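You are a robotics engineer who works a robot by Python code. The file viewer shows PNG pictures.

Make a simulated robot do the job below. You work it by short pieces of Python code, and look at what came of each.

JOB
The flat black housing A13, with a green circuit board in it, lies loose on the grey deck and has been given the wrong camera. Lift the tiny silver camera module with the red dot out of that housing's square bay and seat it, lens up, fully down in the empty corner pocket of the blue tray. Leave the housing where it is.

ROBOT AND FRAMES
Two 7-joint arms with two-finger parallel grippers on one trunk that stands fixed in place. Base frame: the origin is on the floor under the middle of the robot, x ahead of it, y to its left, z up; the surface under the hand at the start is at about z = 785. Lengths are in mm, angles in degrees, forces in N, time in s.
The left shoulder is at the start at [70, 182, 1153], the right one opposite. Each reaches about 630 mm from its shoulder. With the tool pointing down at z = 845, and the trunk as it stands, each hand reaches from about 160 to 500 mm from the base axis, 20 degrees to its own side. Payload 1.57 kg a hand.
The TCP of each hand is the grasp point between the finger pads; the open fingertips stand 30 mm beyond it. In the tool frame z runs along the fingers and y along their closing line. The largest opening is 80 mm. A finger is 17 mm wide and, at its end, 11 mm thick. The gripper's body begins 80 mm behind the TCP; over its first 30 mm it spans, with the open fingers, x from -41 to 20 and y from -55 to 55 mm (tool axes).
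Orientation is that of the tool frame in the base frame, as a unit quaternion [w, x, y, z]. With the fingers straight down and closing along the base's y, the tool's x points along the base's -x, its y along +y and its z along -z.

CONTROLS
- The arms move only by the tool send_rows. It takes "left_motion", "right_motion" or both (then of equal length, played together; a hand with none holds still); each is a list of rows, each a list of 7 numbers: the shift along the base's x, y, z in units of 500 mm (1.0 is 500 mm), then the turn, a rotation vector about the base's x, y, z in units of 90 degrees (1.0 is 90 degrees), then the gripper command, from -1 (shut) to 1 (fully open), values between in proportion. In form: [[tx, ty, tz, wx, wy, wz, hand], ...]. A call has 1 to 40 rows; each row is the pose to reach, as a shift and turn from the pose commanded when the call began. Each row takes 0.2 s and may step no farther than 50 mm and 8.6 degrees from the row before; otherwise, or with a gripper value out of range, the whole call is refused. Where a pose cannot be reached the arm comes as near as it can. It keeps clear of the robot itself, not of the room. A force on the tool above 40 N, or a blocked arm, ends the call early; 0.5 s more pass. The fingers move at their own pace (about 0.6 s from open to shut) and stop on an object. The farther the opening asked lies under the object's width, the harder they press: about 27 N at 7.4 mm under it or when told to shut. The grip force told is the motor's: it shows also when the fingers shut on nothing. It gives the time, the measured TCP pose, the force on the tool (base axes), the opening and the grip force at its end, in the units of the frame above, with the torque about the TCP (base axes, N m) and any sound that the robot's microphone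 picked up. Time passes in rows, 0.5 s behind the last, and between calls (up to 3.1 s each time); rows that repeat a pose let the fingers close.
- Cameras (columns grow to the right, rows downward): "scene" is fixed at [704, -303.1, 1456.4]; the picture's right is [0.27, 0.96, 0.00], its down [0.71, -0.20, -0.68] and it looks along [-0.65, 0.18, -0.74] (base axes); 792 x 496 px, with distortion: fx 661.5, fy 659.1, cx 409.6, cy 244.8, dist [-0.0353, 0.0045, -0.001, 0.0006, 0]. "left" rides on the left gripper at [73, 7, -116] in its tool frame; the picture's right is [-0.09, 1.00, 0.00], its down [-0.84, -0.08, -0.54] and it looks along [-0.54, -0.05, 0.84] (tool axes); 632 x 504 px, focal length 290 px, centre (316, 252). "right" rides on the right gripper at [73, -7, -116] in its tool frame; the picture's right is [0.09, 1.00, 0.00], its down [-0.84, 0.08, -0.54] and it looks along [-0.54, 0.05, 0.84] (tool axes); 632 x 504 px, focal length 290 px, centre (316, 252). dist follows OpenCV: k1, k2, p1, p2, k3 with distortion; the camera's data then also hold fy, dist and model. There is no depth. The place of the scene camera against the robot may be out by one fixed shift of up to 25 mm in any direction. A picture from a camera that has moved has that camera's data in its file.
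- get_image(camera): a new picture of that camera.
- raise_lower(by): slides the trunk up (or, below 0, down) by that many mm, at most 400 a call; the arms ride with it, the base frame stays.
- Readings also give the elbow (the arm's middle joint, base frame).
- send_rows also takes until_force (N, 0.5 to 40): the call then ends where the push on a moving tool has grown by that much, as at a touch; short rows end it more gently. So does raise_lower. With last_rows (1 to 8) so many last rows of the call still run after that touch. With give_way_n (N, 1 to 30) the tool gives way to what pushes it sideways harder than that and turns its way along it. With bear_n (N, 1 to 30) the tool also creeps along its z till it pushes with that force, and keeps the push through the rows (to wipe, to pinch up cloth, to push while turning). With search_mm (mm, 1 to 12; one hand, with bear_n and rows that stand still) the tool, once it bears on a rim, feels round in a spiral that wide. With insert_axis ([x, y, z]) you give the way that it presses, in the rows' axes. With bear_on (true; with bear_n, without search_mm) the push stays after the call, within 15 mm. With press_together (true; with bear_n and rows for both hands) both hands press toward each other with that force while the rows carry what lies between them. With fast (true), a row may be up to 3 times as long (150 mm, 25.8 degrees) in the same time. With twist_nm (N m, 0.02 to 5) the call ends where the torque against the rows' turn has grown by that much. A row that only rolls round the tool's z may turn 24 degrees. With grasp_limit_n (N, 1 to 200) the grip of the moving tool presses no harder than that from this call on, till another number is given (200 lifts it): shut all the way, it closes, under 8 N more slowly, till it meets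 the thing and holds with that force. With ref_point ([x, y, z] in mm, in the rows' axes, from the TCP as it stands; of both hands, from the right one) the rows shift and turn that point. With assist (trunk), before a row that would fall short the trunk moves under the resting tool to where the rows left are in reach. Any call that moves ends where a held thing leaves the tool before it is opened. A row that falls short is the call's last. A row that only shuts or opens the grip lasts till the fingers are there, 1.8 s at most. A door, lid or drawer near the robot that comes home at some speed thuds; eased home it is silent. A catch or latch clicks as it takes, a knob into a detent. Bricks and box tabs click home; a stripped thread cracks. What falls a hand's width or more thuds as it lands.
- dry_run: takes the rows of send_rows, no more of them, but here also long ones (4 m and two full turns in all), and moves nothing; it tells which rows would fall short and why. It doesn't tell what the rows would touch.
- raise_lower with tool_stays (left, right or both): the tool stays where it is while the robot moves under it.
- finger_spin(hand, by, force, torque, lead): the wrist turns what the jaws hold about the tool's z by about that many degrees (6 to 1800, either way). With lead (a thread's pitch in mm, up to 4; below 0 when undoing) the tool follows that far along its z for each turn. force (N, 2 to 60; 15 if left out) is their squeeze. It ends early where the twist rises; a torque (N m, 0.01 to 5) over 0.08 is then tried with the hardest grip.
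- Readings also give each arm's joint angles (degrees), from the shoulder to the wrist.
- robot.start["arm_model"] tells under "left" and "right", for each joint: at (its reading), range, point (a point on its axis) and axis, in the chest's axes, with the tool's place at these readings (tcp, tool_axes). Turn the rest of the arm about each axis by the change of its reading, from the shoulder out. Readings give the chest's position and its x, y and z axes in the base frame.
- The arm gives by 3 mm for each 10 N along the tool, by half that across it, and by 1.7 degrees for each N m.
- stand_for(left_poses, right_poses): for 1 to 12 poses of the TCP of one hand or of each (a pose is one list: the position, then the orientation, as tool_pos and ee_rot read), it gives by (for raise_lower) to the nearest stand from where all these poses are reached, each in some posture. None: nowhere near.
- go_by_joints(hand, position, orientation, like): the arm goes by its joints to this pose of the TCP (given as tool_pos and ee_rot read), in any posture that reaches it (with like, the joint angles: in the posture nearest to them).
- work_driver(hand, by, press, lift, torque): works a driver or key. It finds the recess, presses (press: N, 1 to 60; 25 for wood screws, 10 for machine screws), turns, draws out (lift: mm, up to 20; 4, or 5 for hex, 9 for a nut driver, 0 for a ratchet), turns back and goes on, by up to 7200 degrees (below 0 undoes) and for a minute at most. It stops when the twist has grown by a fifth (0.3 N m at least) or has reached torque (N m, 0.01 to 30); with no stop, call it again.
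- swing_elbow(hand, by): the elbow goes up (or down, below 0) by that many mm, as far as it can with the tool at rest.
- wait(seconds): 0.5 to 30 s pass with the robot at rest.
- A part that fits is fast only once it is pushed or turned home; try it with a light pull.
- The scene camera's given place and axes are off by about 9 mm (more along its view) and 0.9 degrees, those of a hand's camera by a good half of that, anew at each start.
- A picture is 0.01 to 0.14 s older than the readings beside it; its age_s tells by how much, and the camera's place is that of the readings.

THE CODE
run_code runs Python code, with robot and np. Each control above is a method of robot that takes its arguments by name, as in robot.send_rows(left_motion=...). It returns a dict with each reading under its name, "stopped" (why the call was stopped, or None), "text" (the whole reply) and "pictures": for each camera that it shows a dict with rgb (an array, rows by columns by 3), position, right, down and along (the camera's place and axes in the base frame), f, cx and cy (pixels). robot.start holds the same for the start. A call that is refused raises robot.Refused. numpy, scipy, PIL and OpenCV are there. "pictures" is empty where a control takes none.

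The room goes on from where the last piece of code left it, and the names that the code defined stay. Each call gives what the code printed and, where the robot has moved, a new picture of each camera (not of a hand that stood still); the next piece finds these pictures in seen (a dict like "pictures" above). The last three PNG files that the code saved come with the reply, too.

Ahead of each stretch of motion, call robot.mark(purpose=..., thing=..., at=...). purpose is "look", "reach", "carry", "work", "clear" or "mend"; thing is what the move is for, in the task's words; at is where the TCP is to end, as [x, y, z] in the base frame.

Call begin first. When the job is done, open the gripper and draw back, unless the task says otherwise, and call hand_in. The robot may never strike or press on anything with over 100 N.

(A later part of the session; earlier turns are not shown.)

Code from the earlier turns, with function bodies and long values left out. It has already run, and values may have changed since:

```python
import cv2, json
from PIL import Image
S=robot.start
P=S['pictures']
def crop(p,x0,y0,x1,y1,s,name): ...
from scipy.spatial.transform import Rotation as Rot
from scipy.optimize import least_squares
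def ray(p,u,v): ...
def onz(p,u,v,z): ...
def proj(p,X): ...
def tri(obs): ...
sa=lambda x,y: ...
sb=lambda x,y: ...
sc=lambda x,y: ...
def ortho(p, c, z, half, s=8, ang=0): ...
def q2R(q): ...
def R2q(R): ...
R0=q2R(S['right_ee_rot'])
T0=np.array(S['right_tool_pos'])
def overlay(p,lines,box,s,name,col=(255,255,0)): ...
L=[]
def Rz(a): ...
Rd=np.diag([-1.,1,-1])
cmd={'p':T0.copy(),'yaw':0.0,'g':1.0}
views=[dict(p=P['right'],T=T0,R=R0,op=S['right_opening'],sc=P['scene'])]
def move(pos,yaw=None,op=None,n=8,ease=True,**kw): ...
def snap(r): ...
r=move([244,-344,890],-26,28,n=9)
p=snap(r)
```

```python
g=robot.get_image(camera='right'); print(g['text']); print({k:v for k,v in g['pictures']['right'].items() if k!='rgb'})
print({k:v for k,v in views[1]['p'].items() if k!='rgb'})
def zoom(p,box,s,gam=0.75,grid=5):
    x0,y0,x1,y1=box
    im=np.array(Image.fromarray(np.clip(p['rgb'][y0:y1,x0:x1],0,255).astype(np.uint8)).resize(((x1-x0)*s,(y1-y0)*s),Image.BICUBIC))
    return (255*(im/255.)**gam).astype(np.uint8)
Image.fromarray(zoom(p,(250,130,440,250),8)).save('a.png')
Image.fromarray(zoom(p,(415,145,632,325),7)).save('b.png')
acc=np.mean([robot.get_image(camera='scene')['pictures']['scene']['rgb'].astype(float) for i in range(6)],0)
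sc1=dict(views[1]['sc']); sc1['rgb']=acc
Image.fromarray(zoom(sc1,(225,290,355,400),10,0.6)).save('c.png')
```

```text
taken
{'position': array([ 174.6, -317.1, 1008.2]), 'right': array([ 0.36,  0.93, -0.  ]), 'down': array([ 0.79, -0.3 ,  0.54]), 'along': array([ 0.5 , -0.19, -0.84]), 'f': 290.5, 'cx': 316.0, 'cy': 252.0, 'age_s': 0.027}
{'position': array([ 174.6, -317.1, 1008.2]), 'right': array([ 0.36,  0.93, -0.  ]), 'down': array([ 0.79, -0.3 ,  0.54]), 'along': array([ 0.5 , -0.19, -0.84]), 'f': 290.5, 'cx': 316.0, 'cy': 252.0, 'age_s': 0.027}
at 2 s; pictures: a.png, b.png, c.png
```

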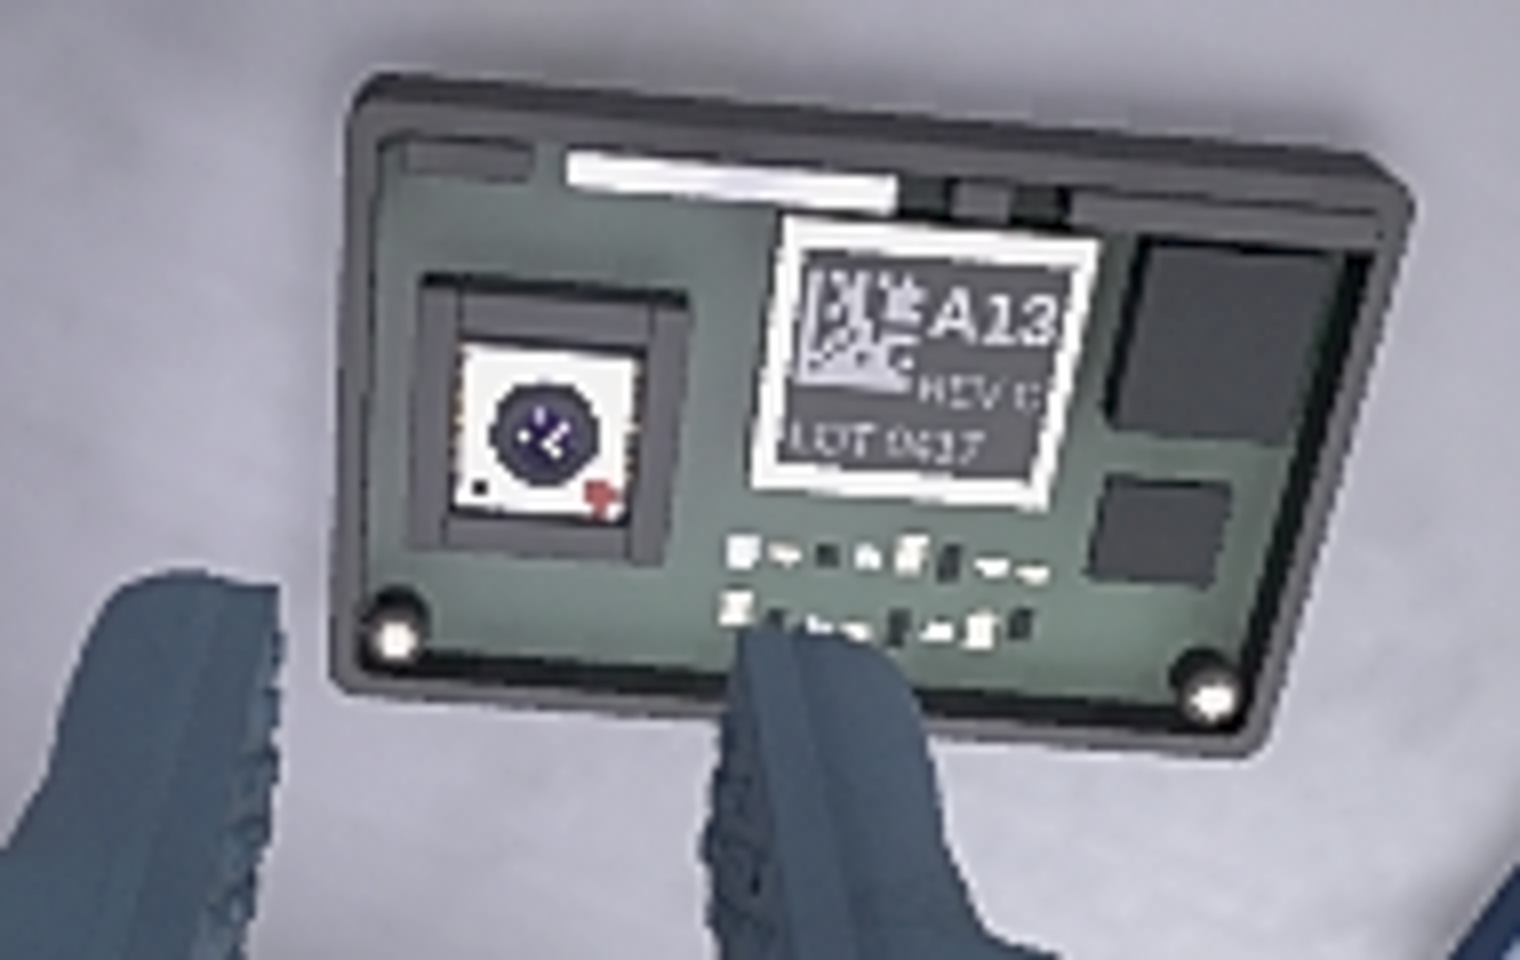

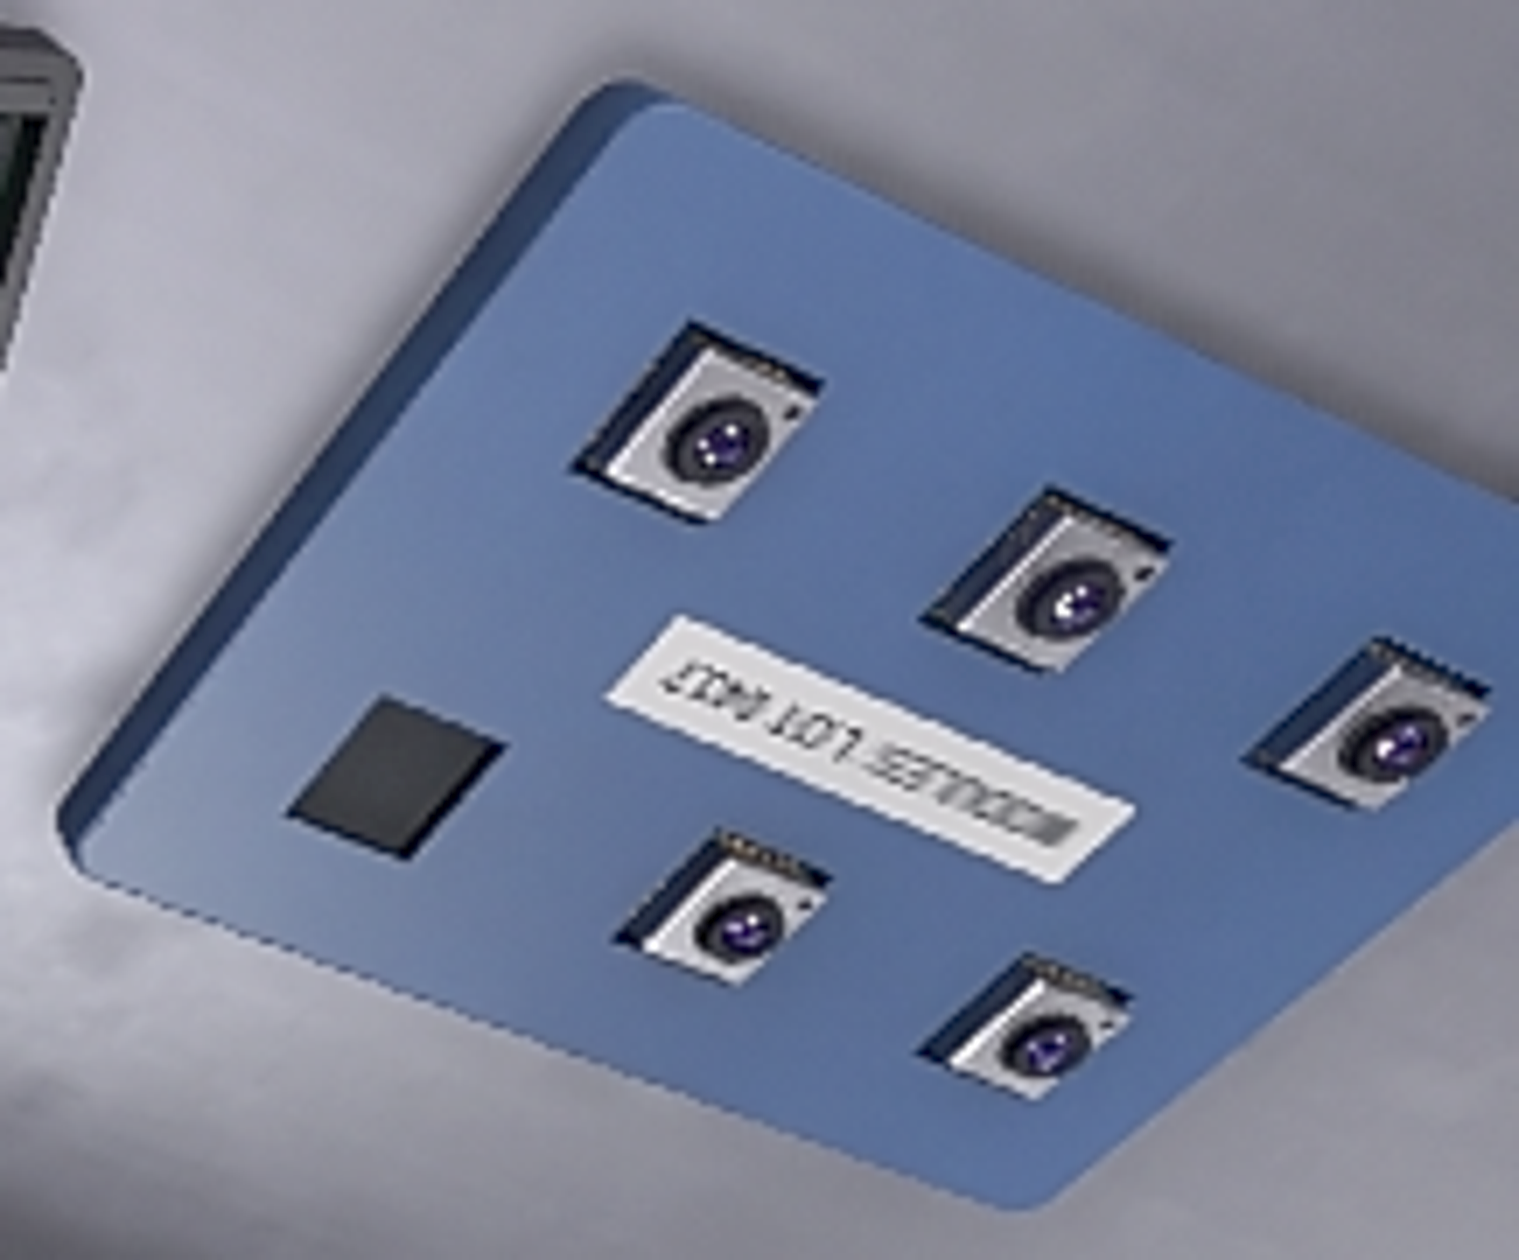

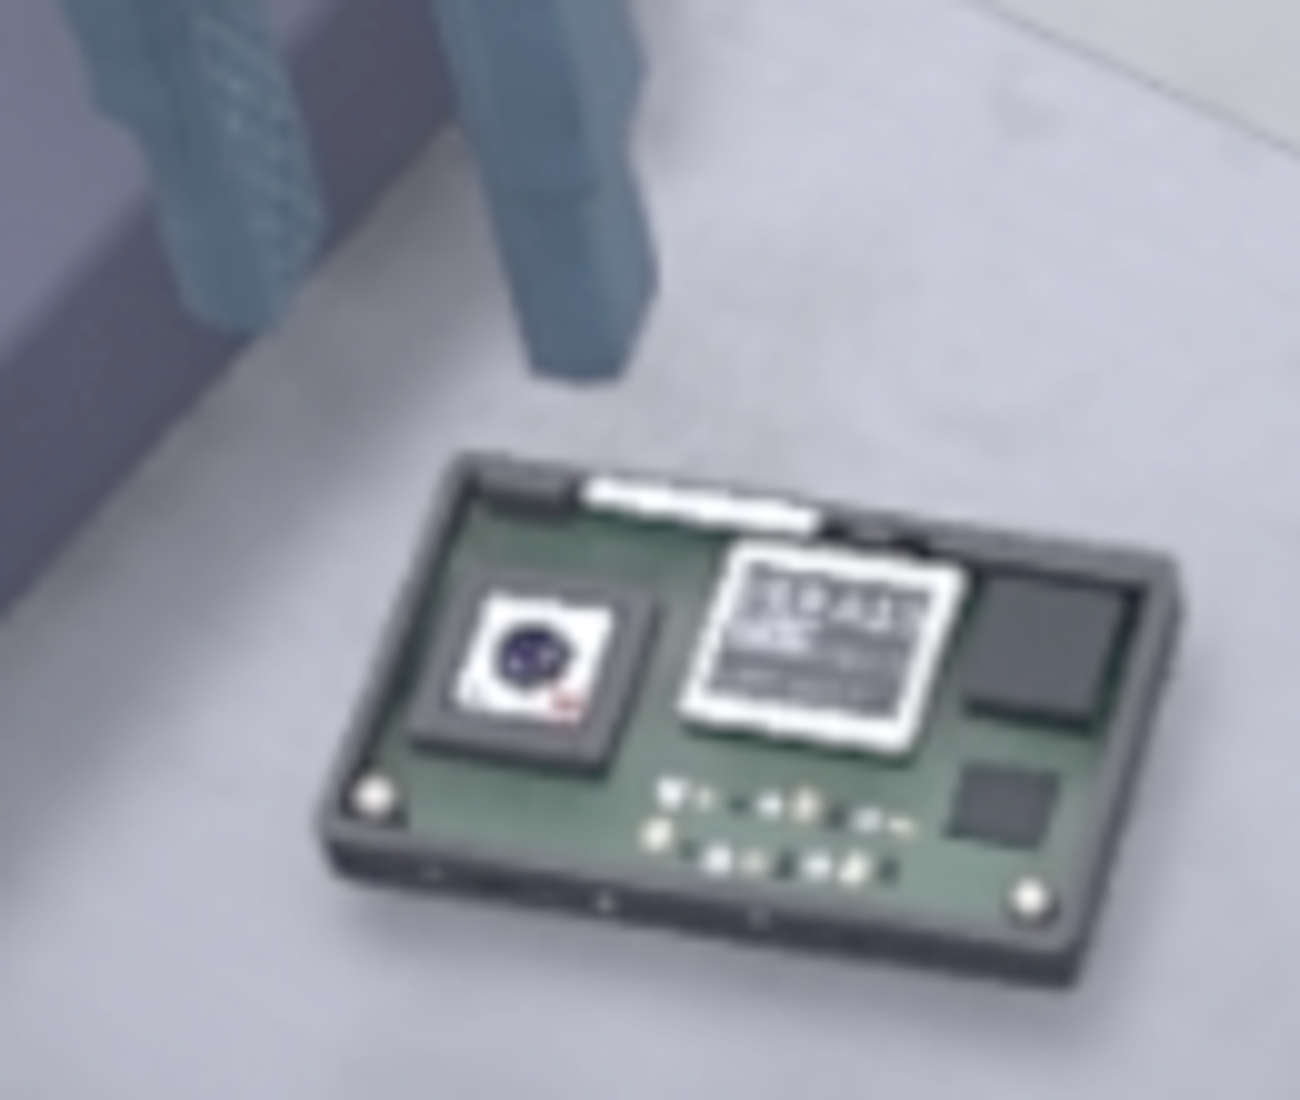

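```python
Image.fromarray(zoom(P['right'],(225,95,335,195),12)).save('a.png')
Image.fromarray(zoom(P['right'],(295,165,415,300),10)).save('b.png')
Image.fromarray(zoom(sc1,(340,345,520,495),8,0.7)).save('c.png')
```

```text
at 2 s; pictures: a.png, b.png, c.png
```

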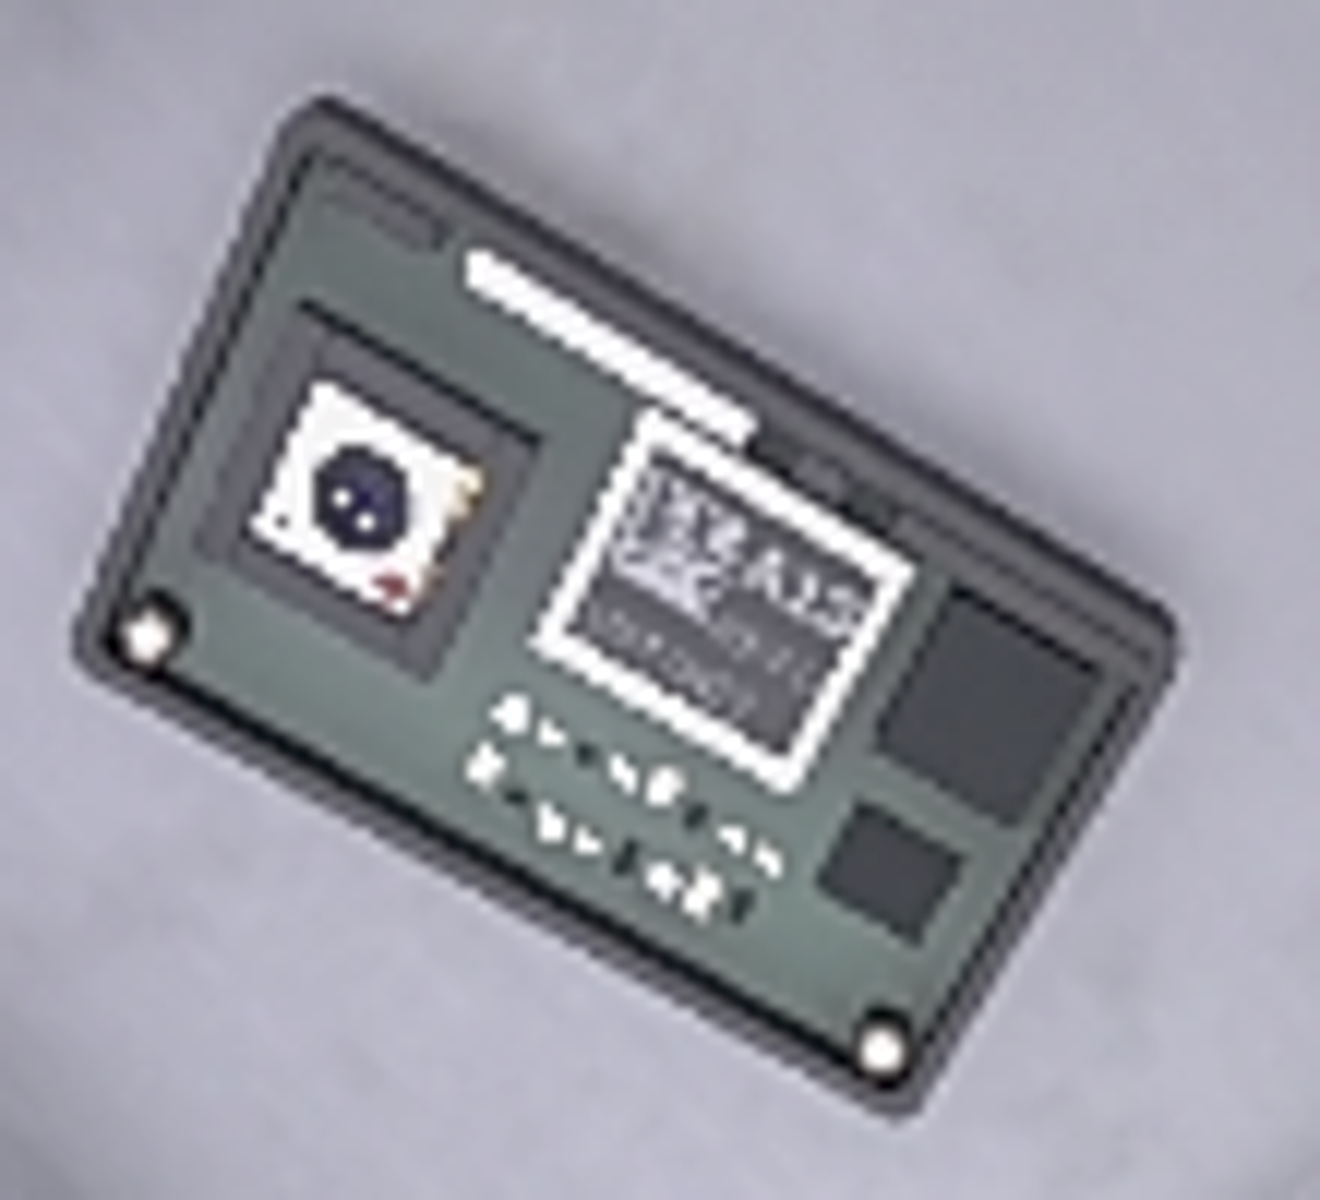

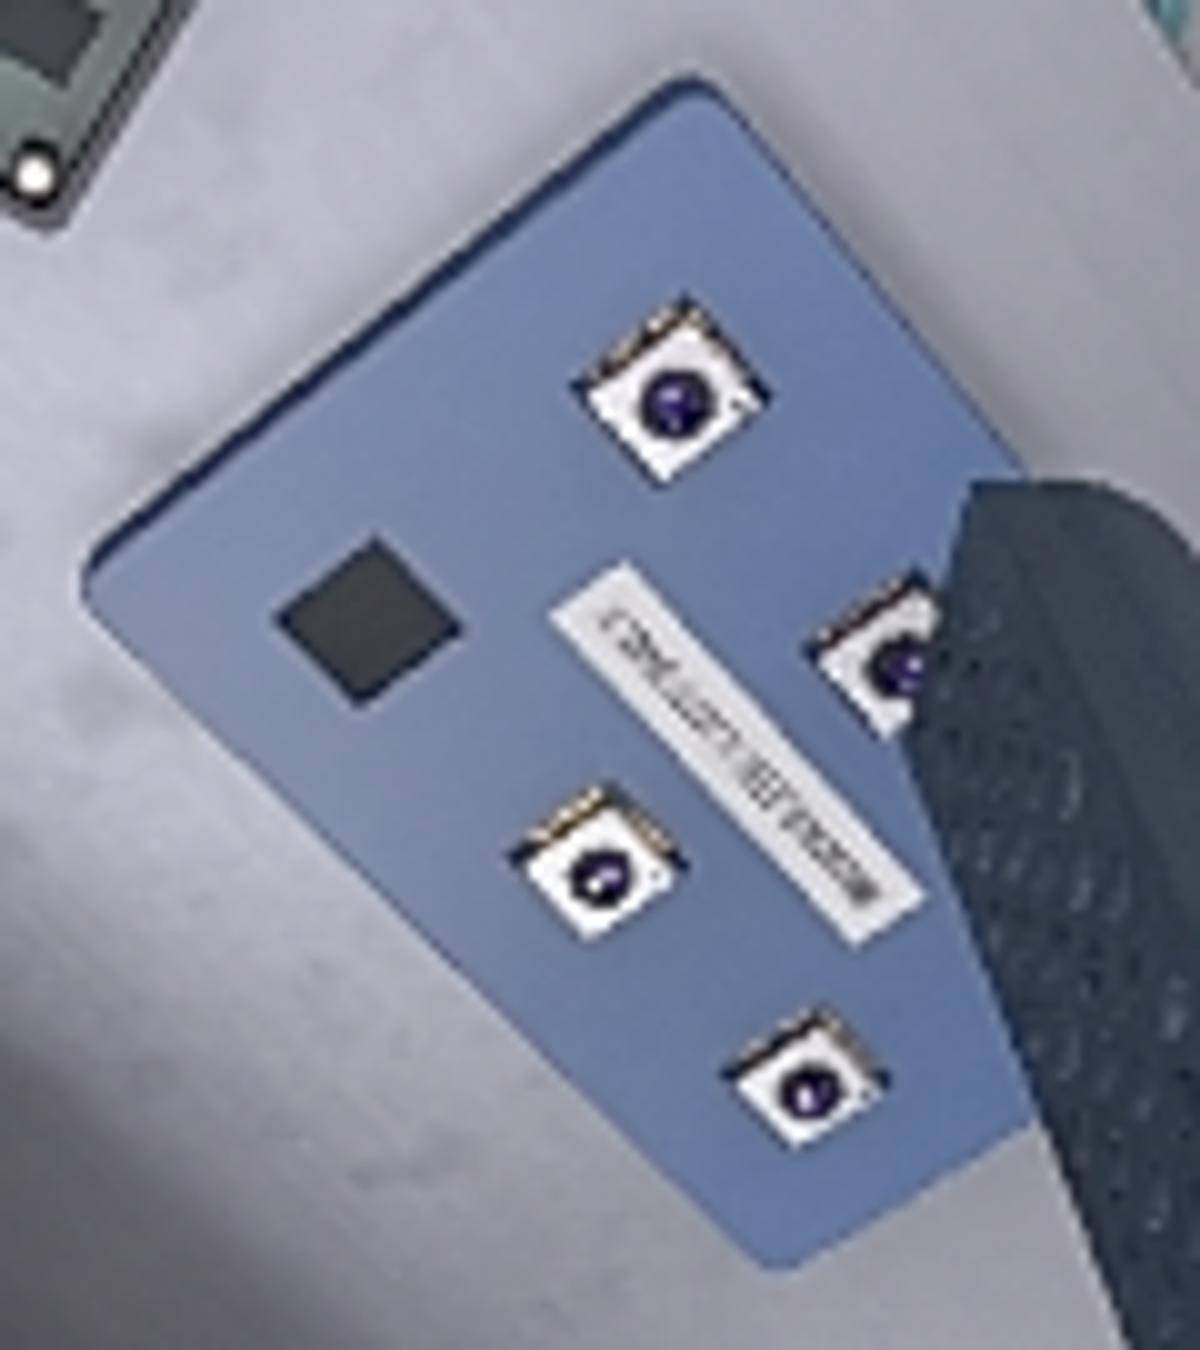

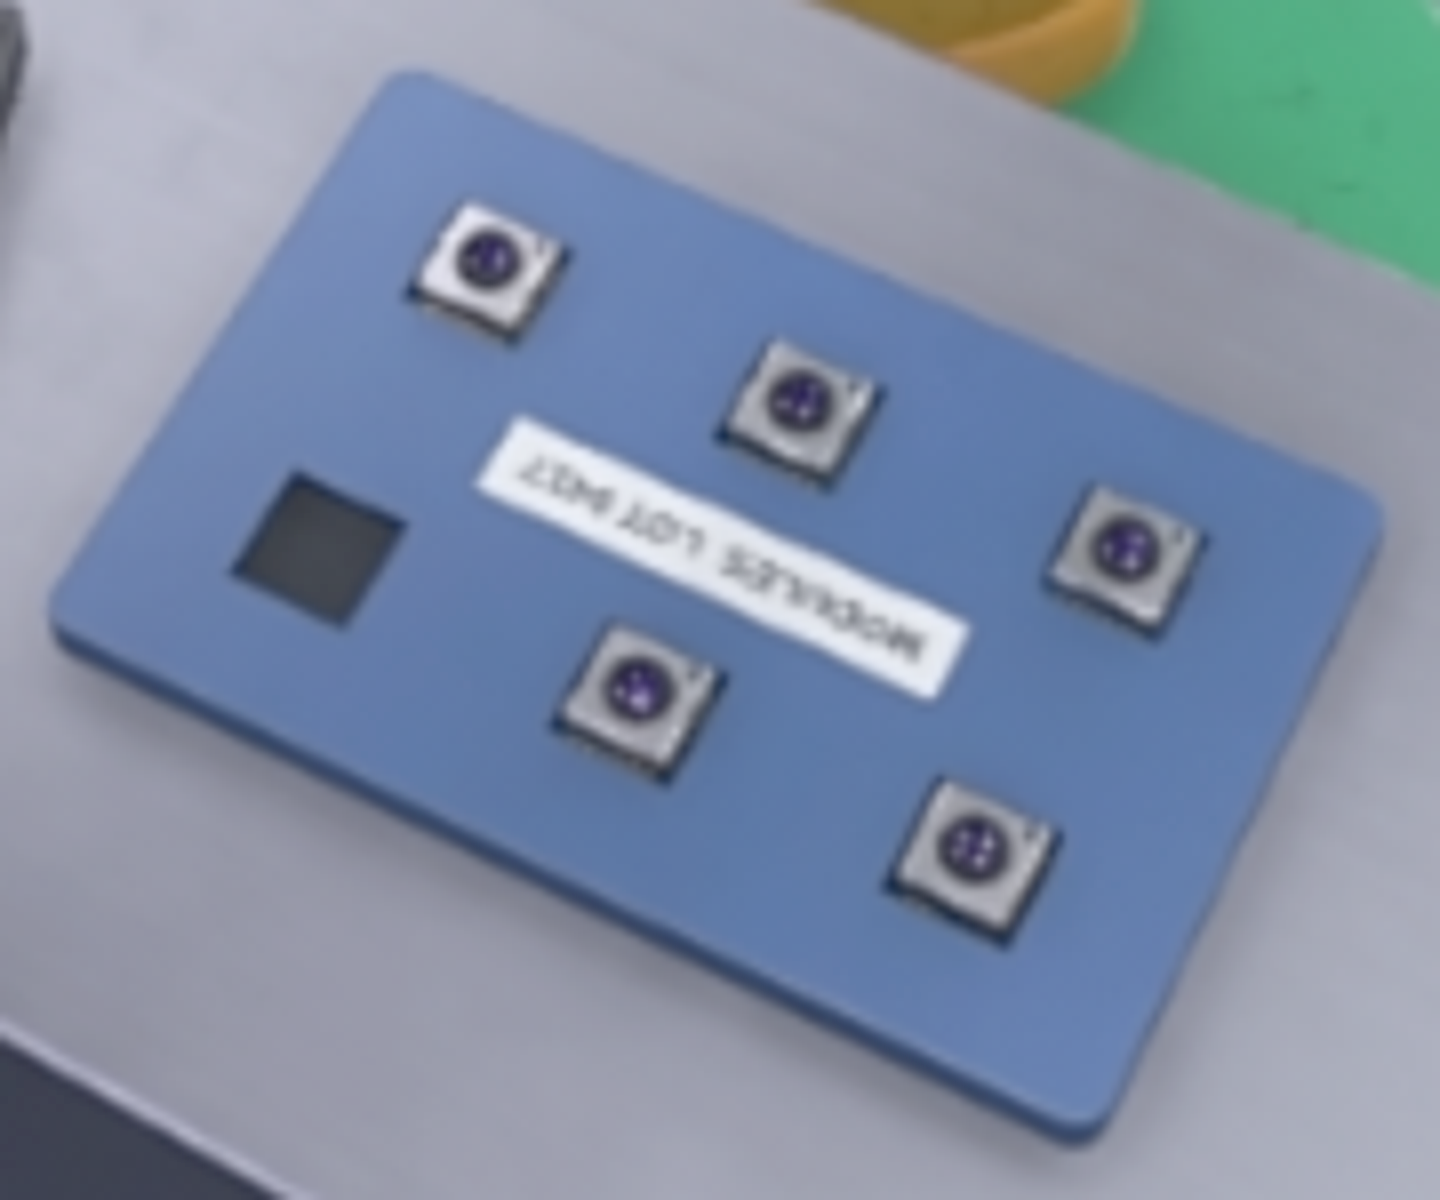

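```python
Image.fromarray(zoom(P['left'],(85,105,260,255),8)).save('a.png')
Image.fromarray(zoom(P['left'],(0,60,90,155),10,0.6)).save('b.png')
Image.fromarray(zoom(views[1]['p'],(150,185,460,425),5,0.55)).save('c.png')
```

```text
at 2 s; pictures: a.png, b.png, c.png
```

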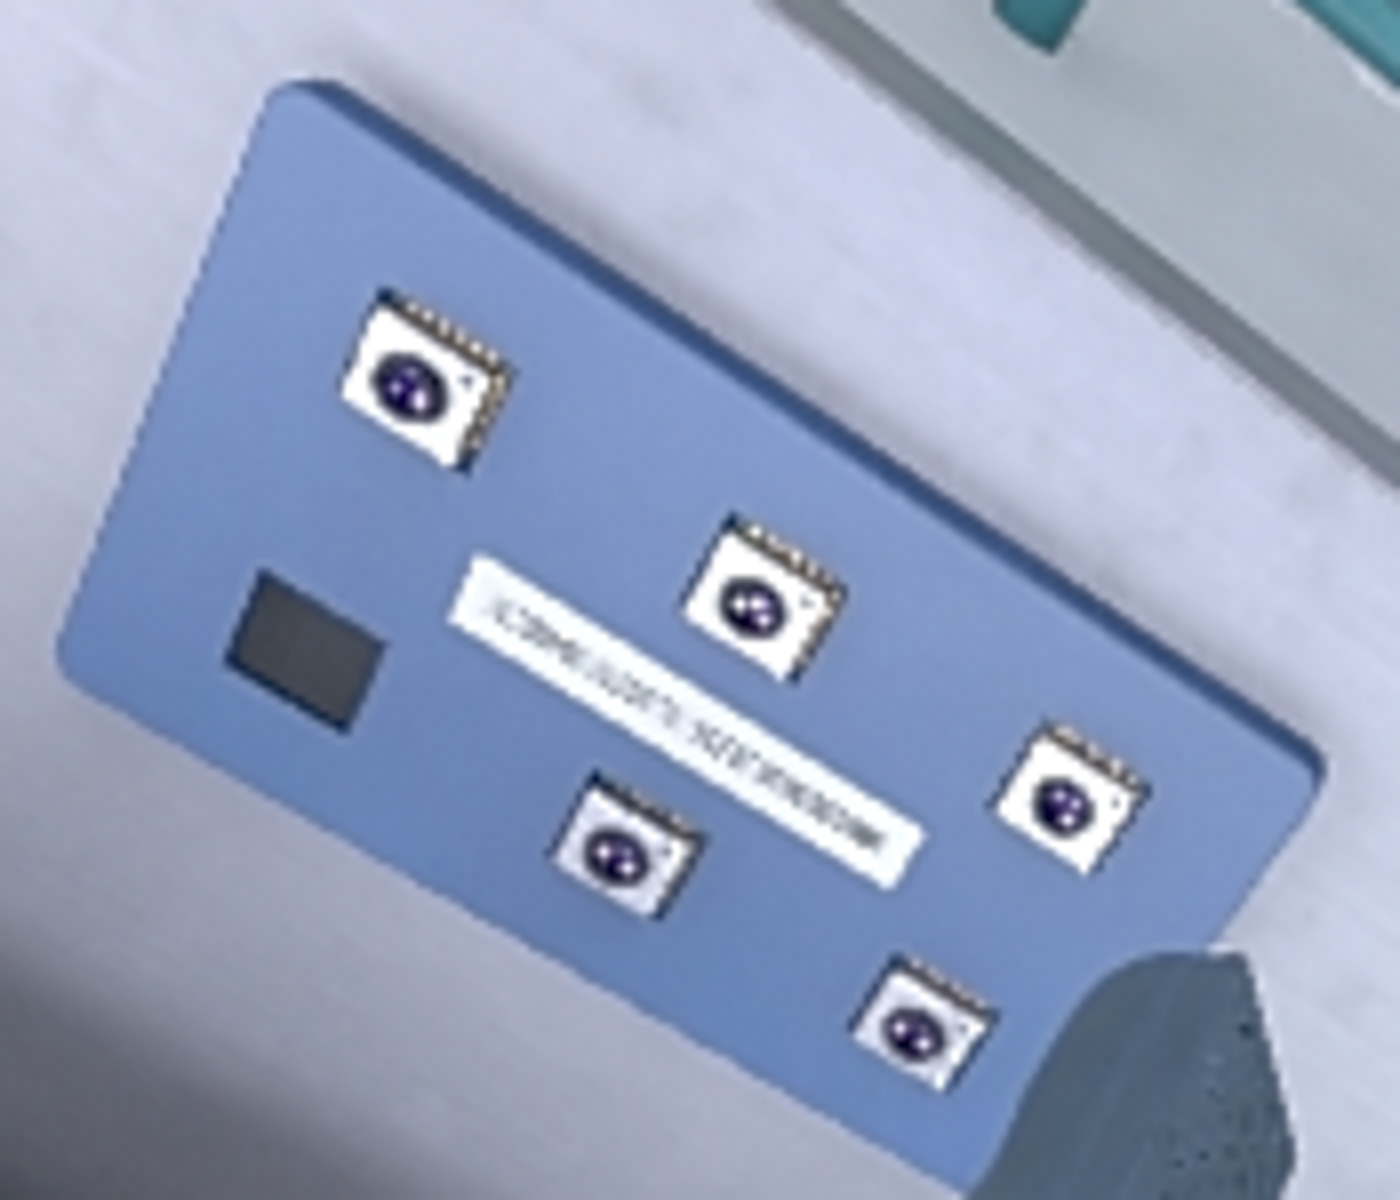

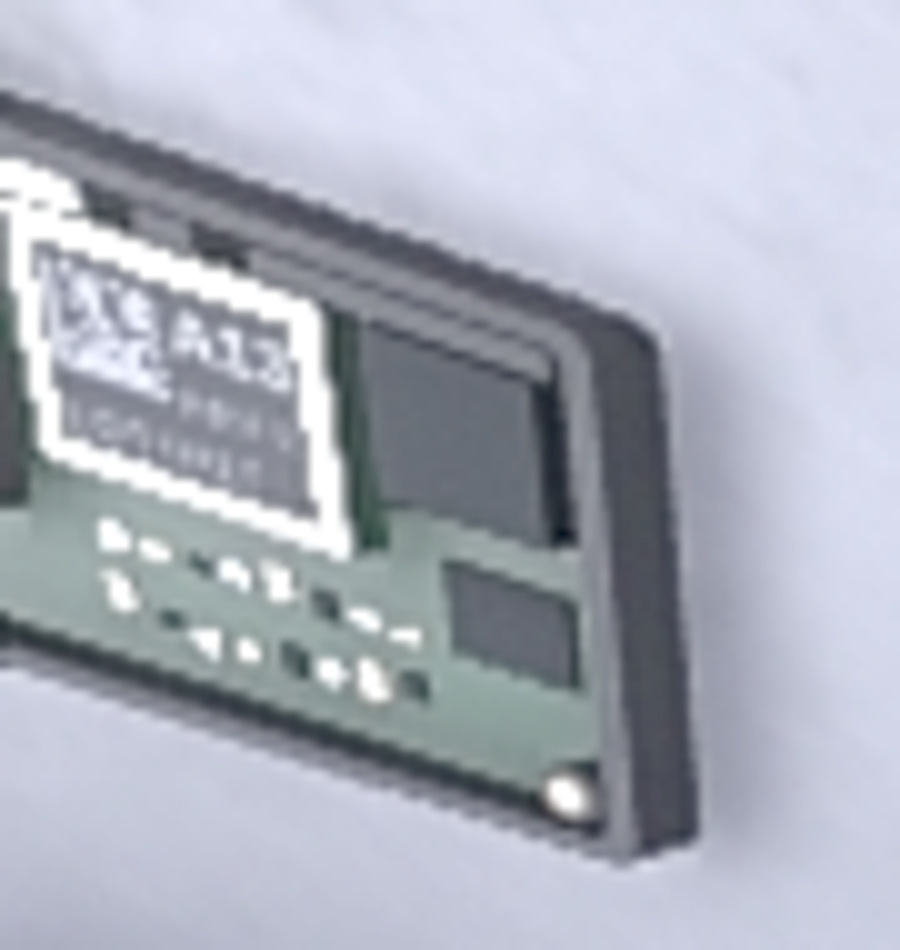

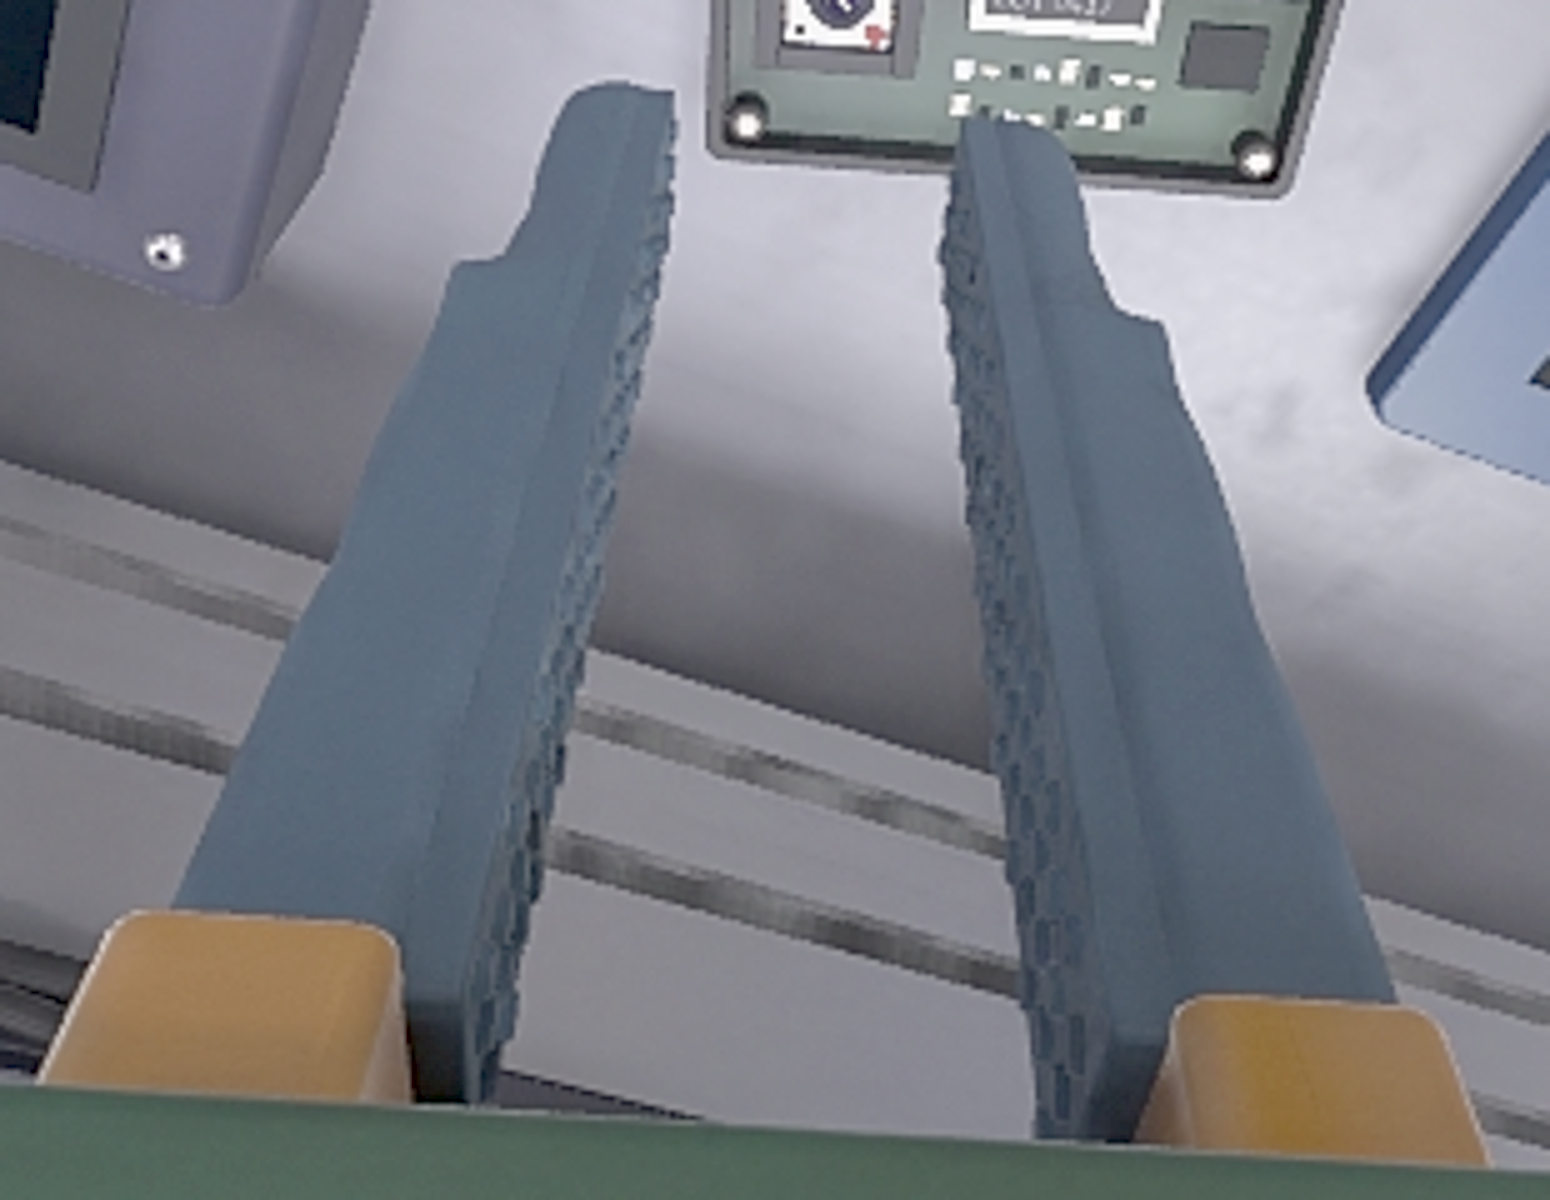

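```python
OBS=[]
def add(view,box,d,sig=0.35):
    x0,y0,s=box
    for k,(x,y) in d.items(): OBS.append((view,k,x0+(x+.5)/s-.5,y0+(y+.5)/s-.5,sig))
add('r1',(250,130,8),dict(mTL=(466,346),mTR=(637,360),mBR=(621,521),mBL=(455,507),lens=(544,434),sTL=(783,214),sTR=(1101,239),sBR=(1045,509),sBL=(750,486),scL=(394,638),scR=(1210,699),bTL=(418,286),bTR=(690,309),bBR=(660,567),bBL=(407,547),c1=(742,551),c2=(736,608)))
add('r0',(225,95,12),dict(mTL=(320,376),mTR=(472,468),mBR=(403,614),mBL=(247,527),lens=(361,498),sTL=(648,404),sTR=(915,567),sBR=(786,796),sBL=(529,644),scL=(146,636),scR=(881,1050),bTL=(297,308),bTR=(541,448),bBR=(426,688),bBL=(193,553),c1=(510,713),c2=(484,766)))
add('s',(225,290,10),dict(mTL=(489,592),mTR=(618,605),mBR=(582,723),mBL=(453,703),lens=(532,656),sTL=(736,539),sTR=(968,567),sBR=(911,755),sBL=(677,722),scL=(374,793),scR=(1029,896),bTL=(463,563),bTR=(655,588),bBR=(603,762),bBL=(412,735),c1=(671,793),c2=(657,835)))
add('l',(0,60,10),dict(sTR=(322,300),sBR=(353,558),sBL=(42,455),scR=(567,796),c1=(115,536),c2=(121,593)))
add('r0',(295,165,10),dict(pA=(377,535),pB=(467,628),pC=(360,711),pD=(272,619),la=(624,560),lb=(927,897),lc=(856,947),ld=(548,613),m1=(677,405),m4=(601,878),m5=(810,1090)))
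add('r1',(415,145,7),dict(pA=(384,694),pB=(510,743),pC=(409,862),pD=(284,814),la=(680,614),lb=(1138,805),lc=(1057,885),ld=(603,696),m1=(718,442),m4=(741,929),m5=(1046,1047),m2=(1070,600),m3=(1395,745)))
add('s',(340,345,8),dict(pA=(298,468),pB=(410,521),pC=(342,631),pD=(229,574),la=(519,414),lb=(972,626),lc=(933,702),ld=(472,486),m1=(489,259),m2=(801,400),m3=(1125,549),m4=(638,690),m5=(973,850)))
add('l',(85,105,8),dict(pA=(263,567),pB=(388,643),pC=(347,737),pD=(222,661),la=(476,553),lb=(929,834),lc=(892,891),ld=(446,619),m1=(409,387),m2=(751,608),m3=(1063,806),m4=(617,857),m5=(912,1034)))
def cen(p,u,v,rad):
    g=p['rgb'].astype(float).mean(2); Y,X=np.mgrid[:g.shape[0],:g.shape[1]]
    m=(X-u)**2+(Y-v)**2<=rad**2; w=np.clip(g-np.percentile(g[m],40)-15,0,60)*m
    return (w*X).sum()/w.sum(),(w*Y).sum()/w.sum()
for vw,pp,u,v,rad in [('r1',views[1]['p'],183,235,7),('r0',P['right'],153,124,5),('s',sc1,191.5,349,5)]:
    c=cen(pp,u,v,rad); print(c); OBS.append((vw,'pscrew',*c,0.5))
FO=[('r0',-1,130+412.5/4-.5,170+113.5/4-.5),('r0',1,295+97.25-.5,165+48.25-.5),('r1',-1,250+279.5/8-.5,130+587.5/8-.5),('r1',1,250+738.5/8-.5,130+627.5/8-.5)]
def base_cam(vw): return {'s':sc1,'l':P['left']}[vw] if vw in 'sl' else views[int(vw[1:])]['p']
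def corr(p,e):
    C=np.c_[p['right'],p['down'],p['along']]; U,_,Vt=np.linalg.svd(C); C=U@Vt
    C2=C@Rot.from_rotvec(np.radians(e[3:6])).as_matrix()
    q=dict(p); q.update(position=p['position']+C@e[:3],right=C2[:,0],down=C2[:,1],along=C2[:,2]); return q
def BA(usef=True,show=True):
    names=sorted({o[1] for o in OBS})
    X0=np.array([tri([(base_cam(o[0]),o[2],o[3]) for o in OBS if o[1]==k])[0] for k in names])
    vws=sorted({o[0] for o in OBS}|{o[0] for o in FO})
    def cams(x): return {v:corr(base_cam(v),x[{'r':0,'l':6,'s':12}[v[0]]:][:6]) for v in vws}
    def res(x):
        C=cams(x); X=x[21:].reshape(-1,3); r=[]
        for vw,k,u,v,sg in OBS: r+=list((proj(C[vw],X[names.index(k)])[0]-[u,v])/sg)
        for vw,sg,u,v in FO:
            V=views[int(vw[1:])]; r+=list((proj(C[vw],V['T']+V['R']@[x[18],sg*(V['op']/2+x[19]),x[20]])[0]-[u,v])/(0.4 if usef else 400))
        r+=list(x[:18]/np.array([3,3,6,.4,.4,.4]*2+[15,15,20,.8,.8,.8]))
        r+=[(x[18]-7.5)/1.5,(x[19]-.5)/1,(x[20]-30)/1.5]
        zs=np.array([X[names.index(k),2] for k in ['pA','pB','pC','pD','la','lb','lc','ld']]); r+=list((zs-zs.mean())/0.15)
        zs=np.array([X[names.index(k),2] for k in ['m1','m2','m3','m4','m5']]); r+=list((zs-zs.mean())/0.15)
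        return np.array(r)
    s=least_squares(res,np.r_[np.zeros(18),7.5,.5,30,X0.ravel()],loss='soft_l1',f_scale=2)
    sd=np.sqrt(np.diag(np.linalg.inv(s.jac.T@s.jac)))
    print('cost',s.cost,len(s.fun)); print(s.x[:18].reshape(3,6),s.x[18:21]); print('sd',sd[:6],sd[18:21])
    X=dict(zip(names,s.x[21:].reshape(-1,3)))
    if show:
        for i,k in enumerate(names): print(k,X[k],sd[21+3*i:24+3*i])
    else: print(X['lens'],np.mean([X['p'+k] for k in 'ABCD'],0))
    return s.x,X
BA(False,False); xb,X=BA()
```

```text
(np.float64(182.7992533514339), np.float64(234.61310028847788))
(np.float64(152.90159502568264), np.float64(122.98621248986213))
(np.float64(191.27352748143664), np.float64(348.66758464488396))
cost 34.032963911478575 262
[[ 2.52  3.59  7.31 -0.44 -0.35 -0.09]
 [-4.32 -0.26  2.28  0.11 -0.22 -0.34]
 [-2.67 -6.7  -5.   -0.38 -0.33 -0.13]] [ 7.5  0.5 30. ]
sd [1.3  2.26 3.26 0.21 0.2  0.24] [1.5 1.  1.5]
[ 249.6  -343.43  802.29] [ 354.06 -245.64  801.32]
cost 59.88691265809236 262
[[ 1.72  1.02  9.94 -0.38 -0.16 -0.1 ]
 [-5.41 -2.58  4.35  0.24 -0.11 -0.35]
 [-3.12 -5.73 -0.16 -0.39 -0.34 -0.23]] [ 5.35  1.05 29.23]
sd [0.45 1.35 1.93 0.12 0.18 0.18] [1.1  0.41 1.47]
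bBL [ 254.61 -358.78  798.13] [1.13 0.74 2.54]
bBR [ 264.58 -337.5   798.66] [1.17 0.67 2.53]
bTL [ 232.61 -348.83  798.29] [1.05 0.7  2.6 ]
bTR [ 242.54 -327.28  799.  ] [1.09 0.62 2.58]
c1 [ 267.8  -330.32  793.58] [1.18 0.65 2.53]
c2 [ 273.   -332.73  793.95] [1.19 0.66 2.52]
la [ 340.01 -213.82  798.64] [1.46 0.63 2.48]
lb [ 387.61 -162.81  798.54] [1.67 0.78 2.49]
lc [ 396.82 -171.16  798.61] [1.69 0.79 2.49]
ld [ 348.77 -222.35  798.56] [1.48 0.65 2.48]
lens [ 248.38 -343.11  799.43] [1.11 0.67 2.56]
m1 [ 316.44 -211.77  802.67] [1.39 0.56 2.49]
m2 [ 350.2  -175.78  802.71] [1.54 0.67 2.5 ]
m3 [ 383.95 -139.59  802.74] [1.71 0.8  2.5 ]
m4 [ 386.31 -209.48  802.68] [1.61 0.74 2.49]
m5 [ 419.87 -173.52  802.74] [1.77 0.85 2.5 ]
mBL [ 252.05 -353.25  799.03] [1.12 0.71 2.54]
mBR [ 258.65 -339.35  798.97] [1.15 0.67 2.54]
mTL [ 238.36 -346.63  799.75] [1.07 0.68 2.58]
mTR [ 244.63 -332.82  800.54] [1.1  0.63 2.56]
pA [ 339.56 -245.71  798.52] [1.43 0.64 2.48]
pB [ 351.78 -232.5   798.54] [1.48 0.66 2.48]
pC [ 365.46 -245.07  798.53] [1.51 0.7  2.48]
pD [ 352.81 -258.32  798.5 ] [1.46 0.68 2.48]
pscrew [ 237.87 -434.13  833.73] [1.14 1.05 2.46]
sBL [ 260.05 -327.78  798.39] [1.16 0.65 2.53]
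sBR [ 271.95 -302.9   797.75] [1.19 0.58 2.49]
sTL [ 237.82 -317.31  798.63] [1.08 0.58 2.59]
sTR [ 249.56 -292.14  798.08] [1.13 0.53 2.5 ]
scL [ 262.21 -363.37  799.21] [1.16 0.75 2.52]
scR [ 295.67 -292.79  799.19] [1.27 0.59 2.48]
at 2 s; pictures: none, as the robot has not moved
```

```python
def CAM(v): return corr(base_cam(v),xb[{'r':0,'l':6,'s':12}[v[0]]:][:6])
d=X['scR']-X['scL']; hy=-np.degrees(np.arctan2(d[0],d[1])); print('housing yaw',hy)
d=X['m3']-X['m1']; print('tray yaw',-np.degrees(np.arctan2(d[0],d[1])),np.linalg.norm(d))
mc=np.array([248.4,-343.1])
ims=[(255*(ortho(CAM(v),mc,798.5,35,10,hy)/255.)**.6).astype(np.uint8) for v in ['r1','s','r0','l']]
Image.fromarray(np.vstack([np.hstack(ims[:2]),np.hstack(ims[2:])])).save('a.png')
try:
    import matplotlib; matplotlib.use('Agg'); import matplotlib.pyplot as plt; print('mpl ok')
except Exception as e: print(e)
def prof(p,c,yaw,z,axis,rng,band,step=.1):
    a=np.radians(yaw); ex=np.array([np.cos(a),np.sin(a),0]); ey=np.array([-np.sin(a),np.cos(a),0])
    e1,e2=(ex,ey) if axis=='x' else (ey,ex)
    t=np.arange(*rng,step); b=np.linspace(*band,40)
    Xs=np.array([c[0],c[1],z])+t[:,None,None]*e1+b[None,:,None]*e2
    uv=proj(p,Xs.reshape(-1,3)).reshape(len(t),len(b),2).astype(np.float32)
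    return t,cv2.remap(p['rgb'].astype(np.float32),uv[...,0],uv[...,1],cv2.INTER_LINEAR).mean(1)
def plot(ps,name,W=1500,H=260):
    out=[]
    for lab,(t,v) in ps:
        im=np.full((H,W,3),255,np.uint8); fx=lambda a:((a-t[0])/(t[-1]-t[0])*(W-1))
        for k in range(int(np.ceil(t[0])),int(t[-1])+1):
            cv2.line(im,(int(round(fx(k))),0),(int(round(fx(k))),H),(150,150,150) if k%5==0 else (225,225,225),1)
            if k%5==0: cv2.putText(im,str(k),(int(fx(k))+2,H-4),0,.45,(0,0,0),1)
        for c,col in enumerate([(255,0,0),(0,160,0),(0,0,255)]):
            cv2.polylines(im,[np.c_[fx(t),H-1-np.sqrt(np.clip(v[:,c],0,255)/255)*(H-1)].round().astype(np.int32)],False,col,1,cv2.LINE_AA)
        cv2.putText(im,lab,(5,15),0,.5,(0,0,0),1); out.append(im)
    Image.fromarray(np.vstack(out)).save(name)
plot([(v,prof(CAM(v),mc,hy,798.5,'x',(-36,36),(-4,4))) for v in ['r1','r0','s']],'b.png')
plot([(v,prof(CAM(v),mc,hy,798.5,'y',(-26,26),(-5,4))) for v in ['r1','r0','s']],'c.png')
for v in ['r1','r0','s','l']: print(v,Rz(-hy)@(CAM(v)['position']-[*mc,798.5]))
```

```text
housing yaw -25.367129586418134
tray yaw -43.087008934950354 98.83597513170747
No module named 'matplotlib'
r1 [-71.77  -5.92 201.87]
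r0 [-93.08  24.37 336.79]
s [391.01 227.57 661.89]
l [-136.95  304.93  327.04]
at 2 s; pictures: a.png, b.png, c.png
```

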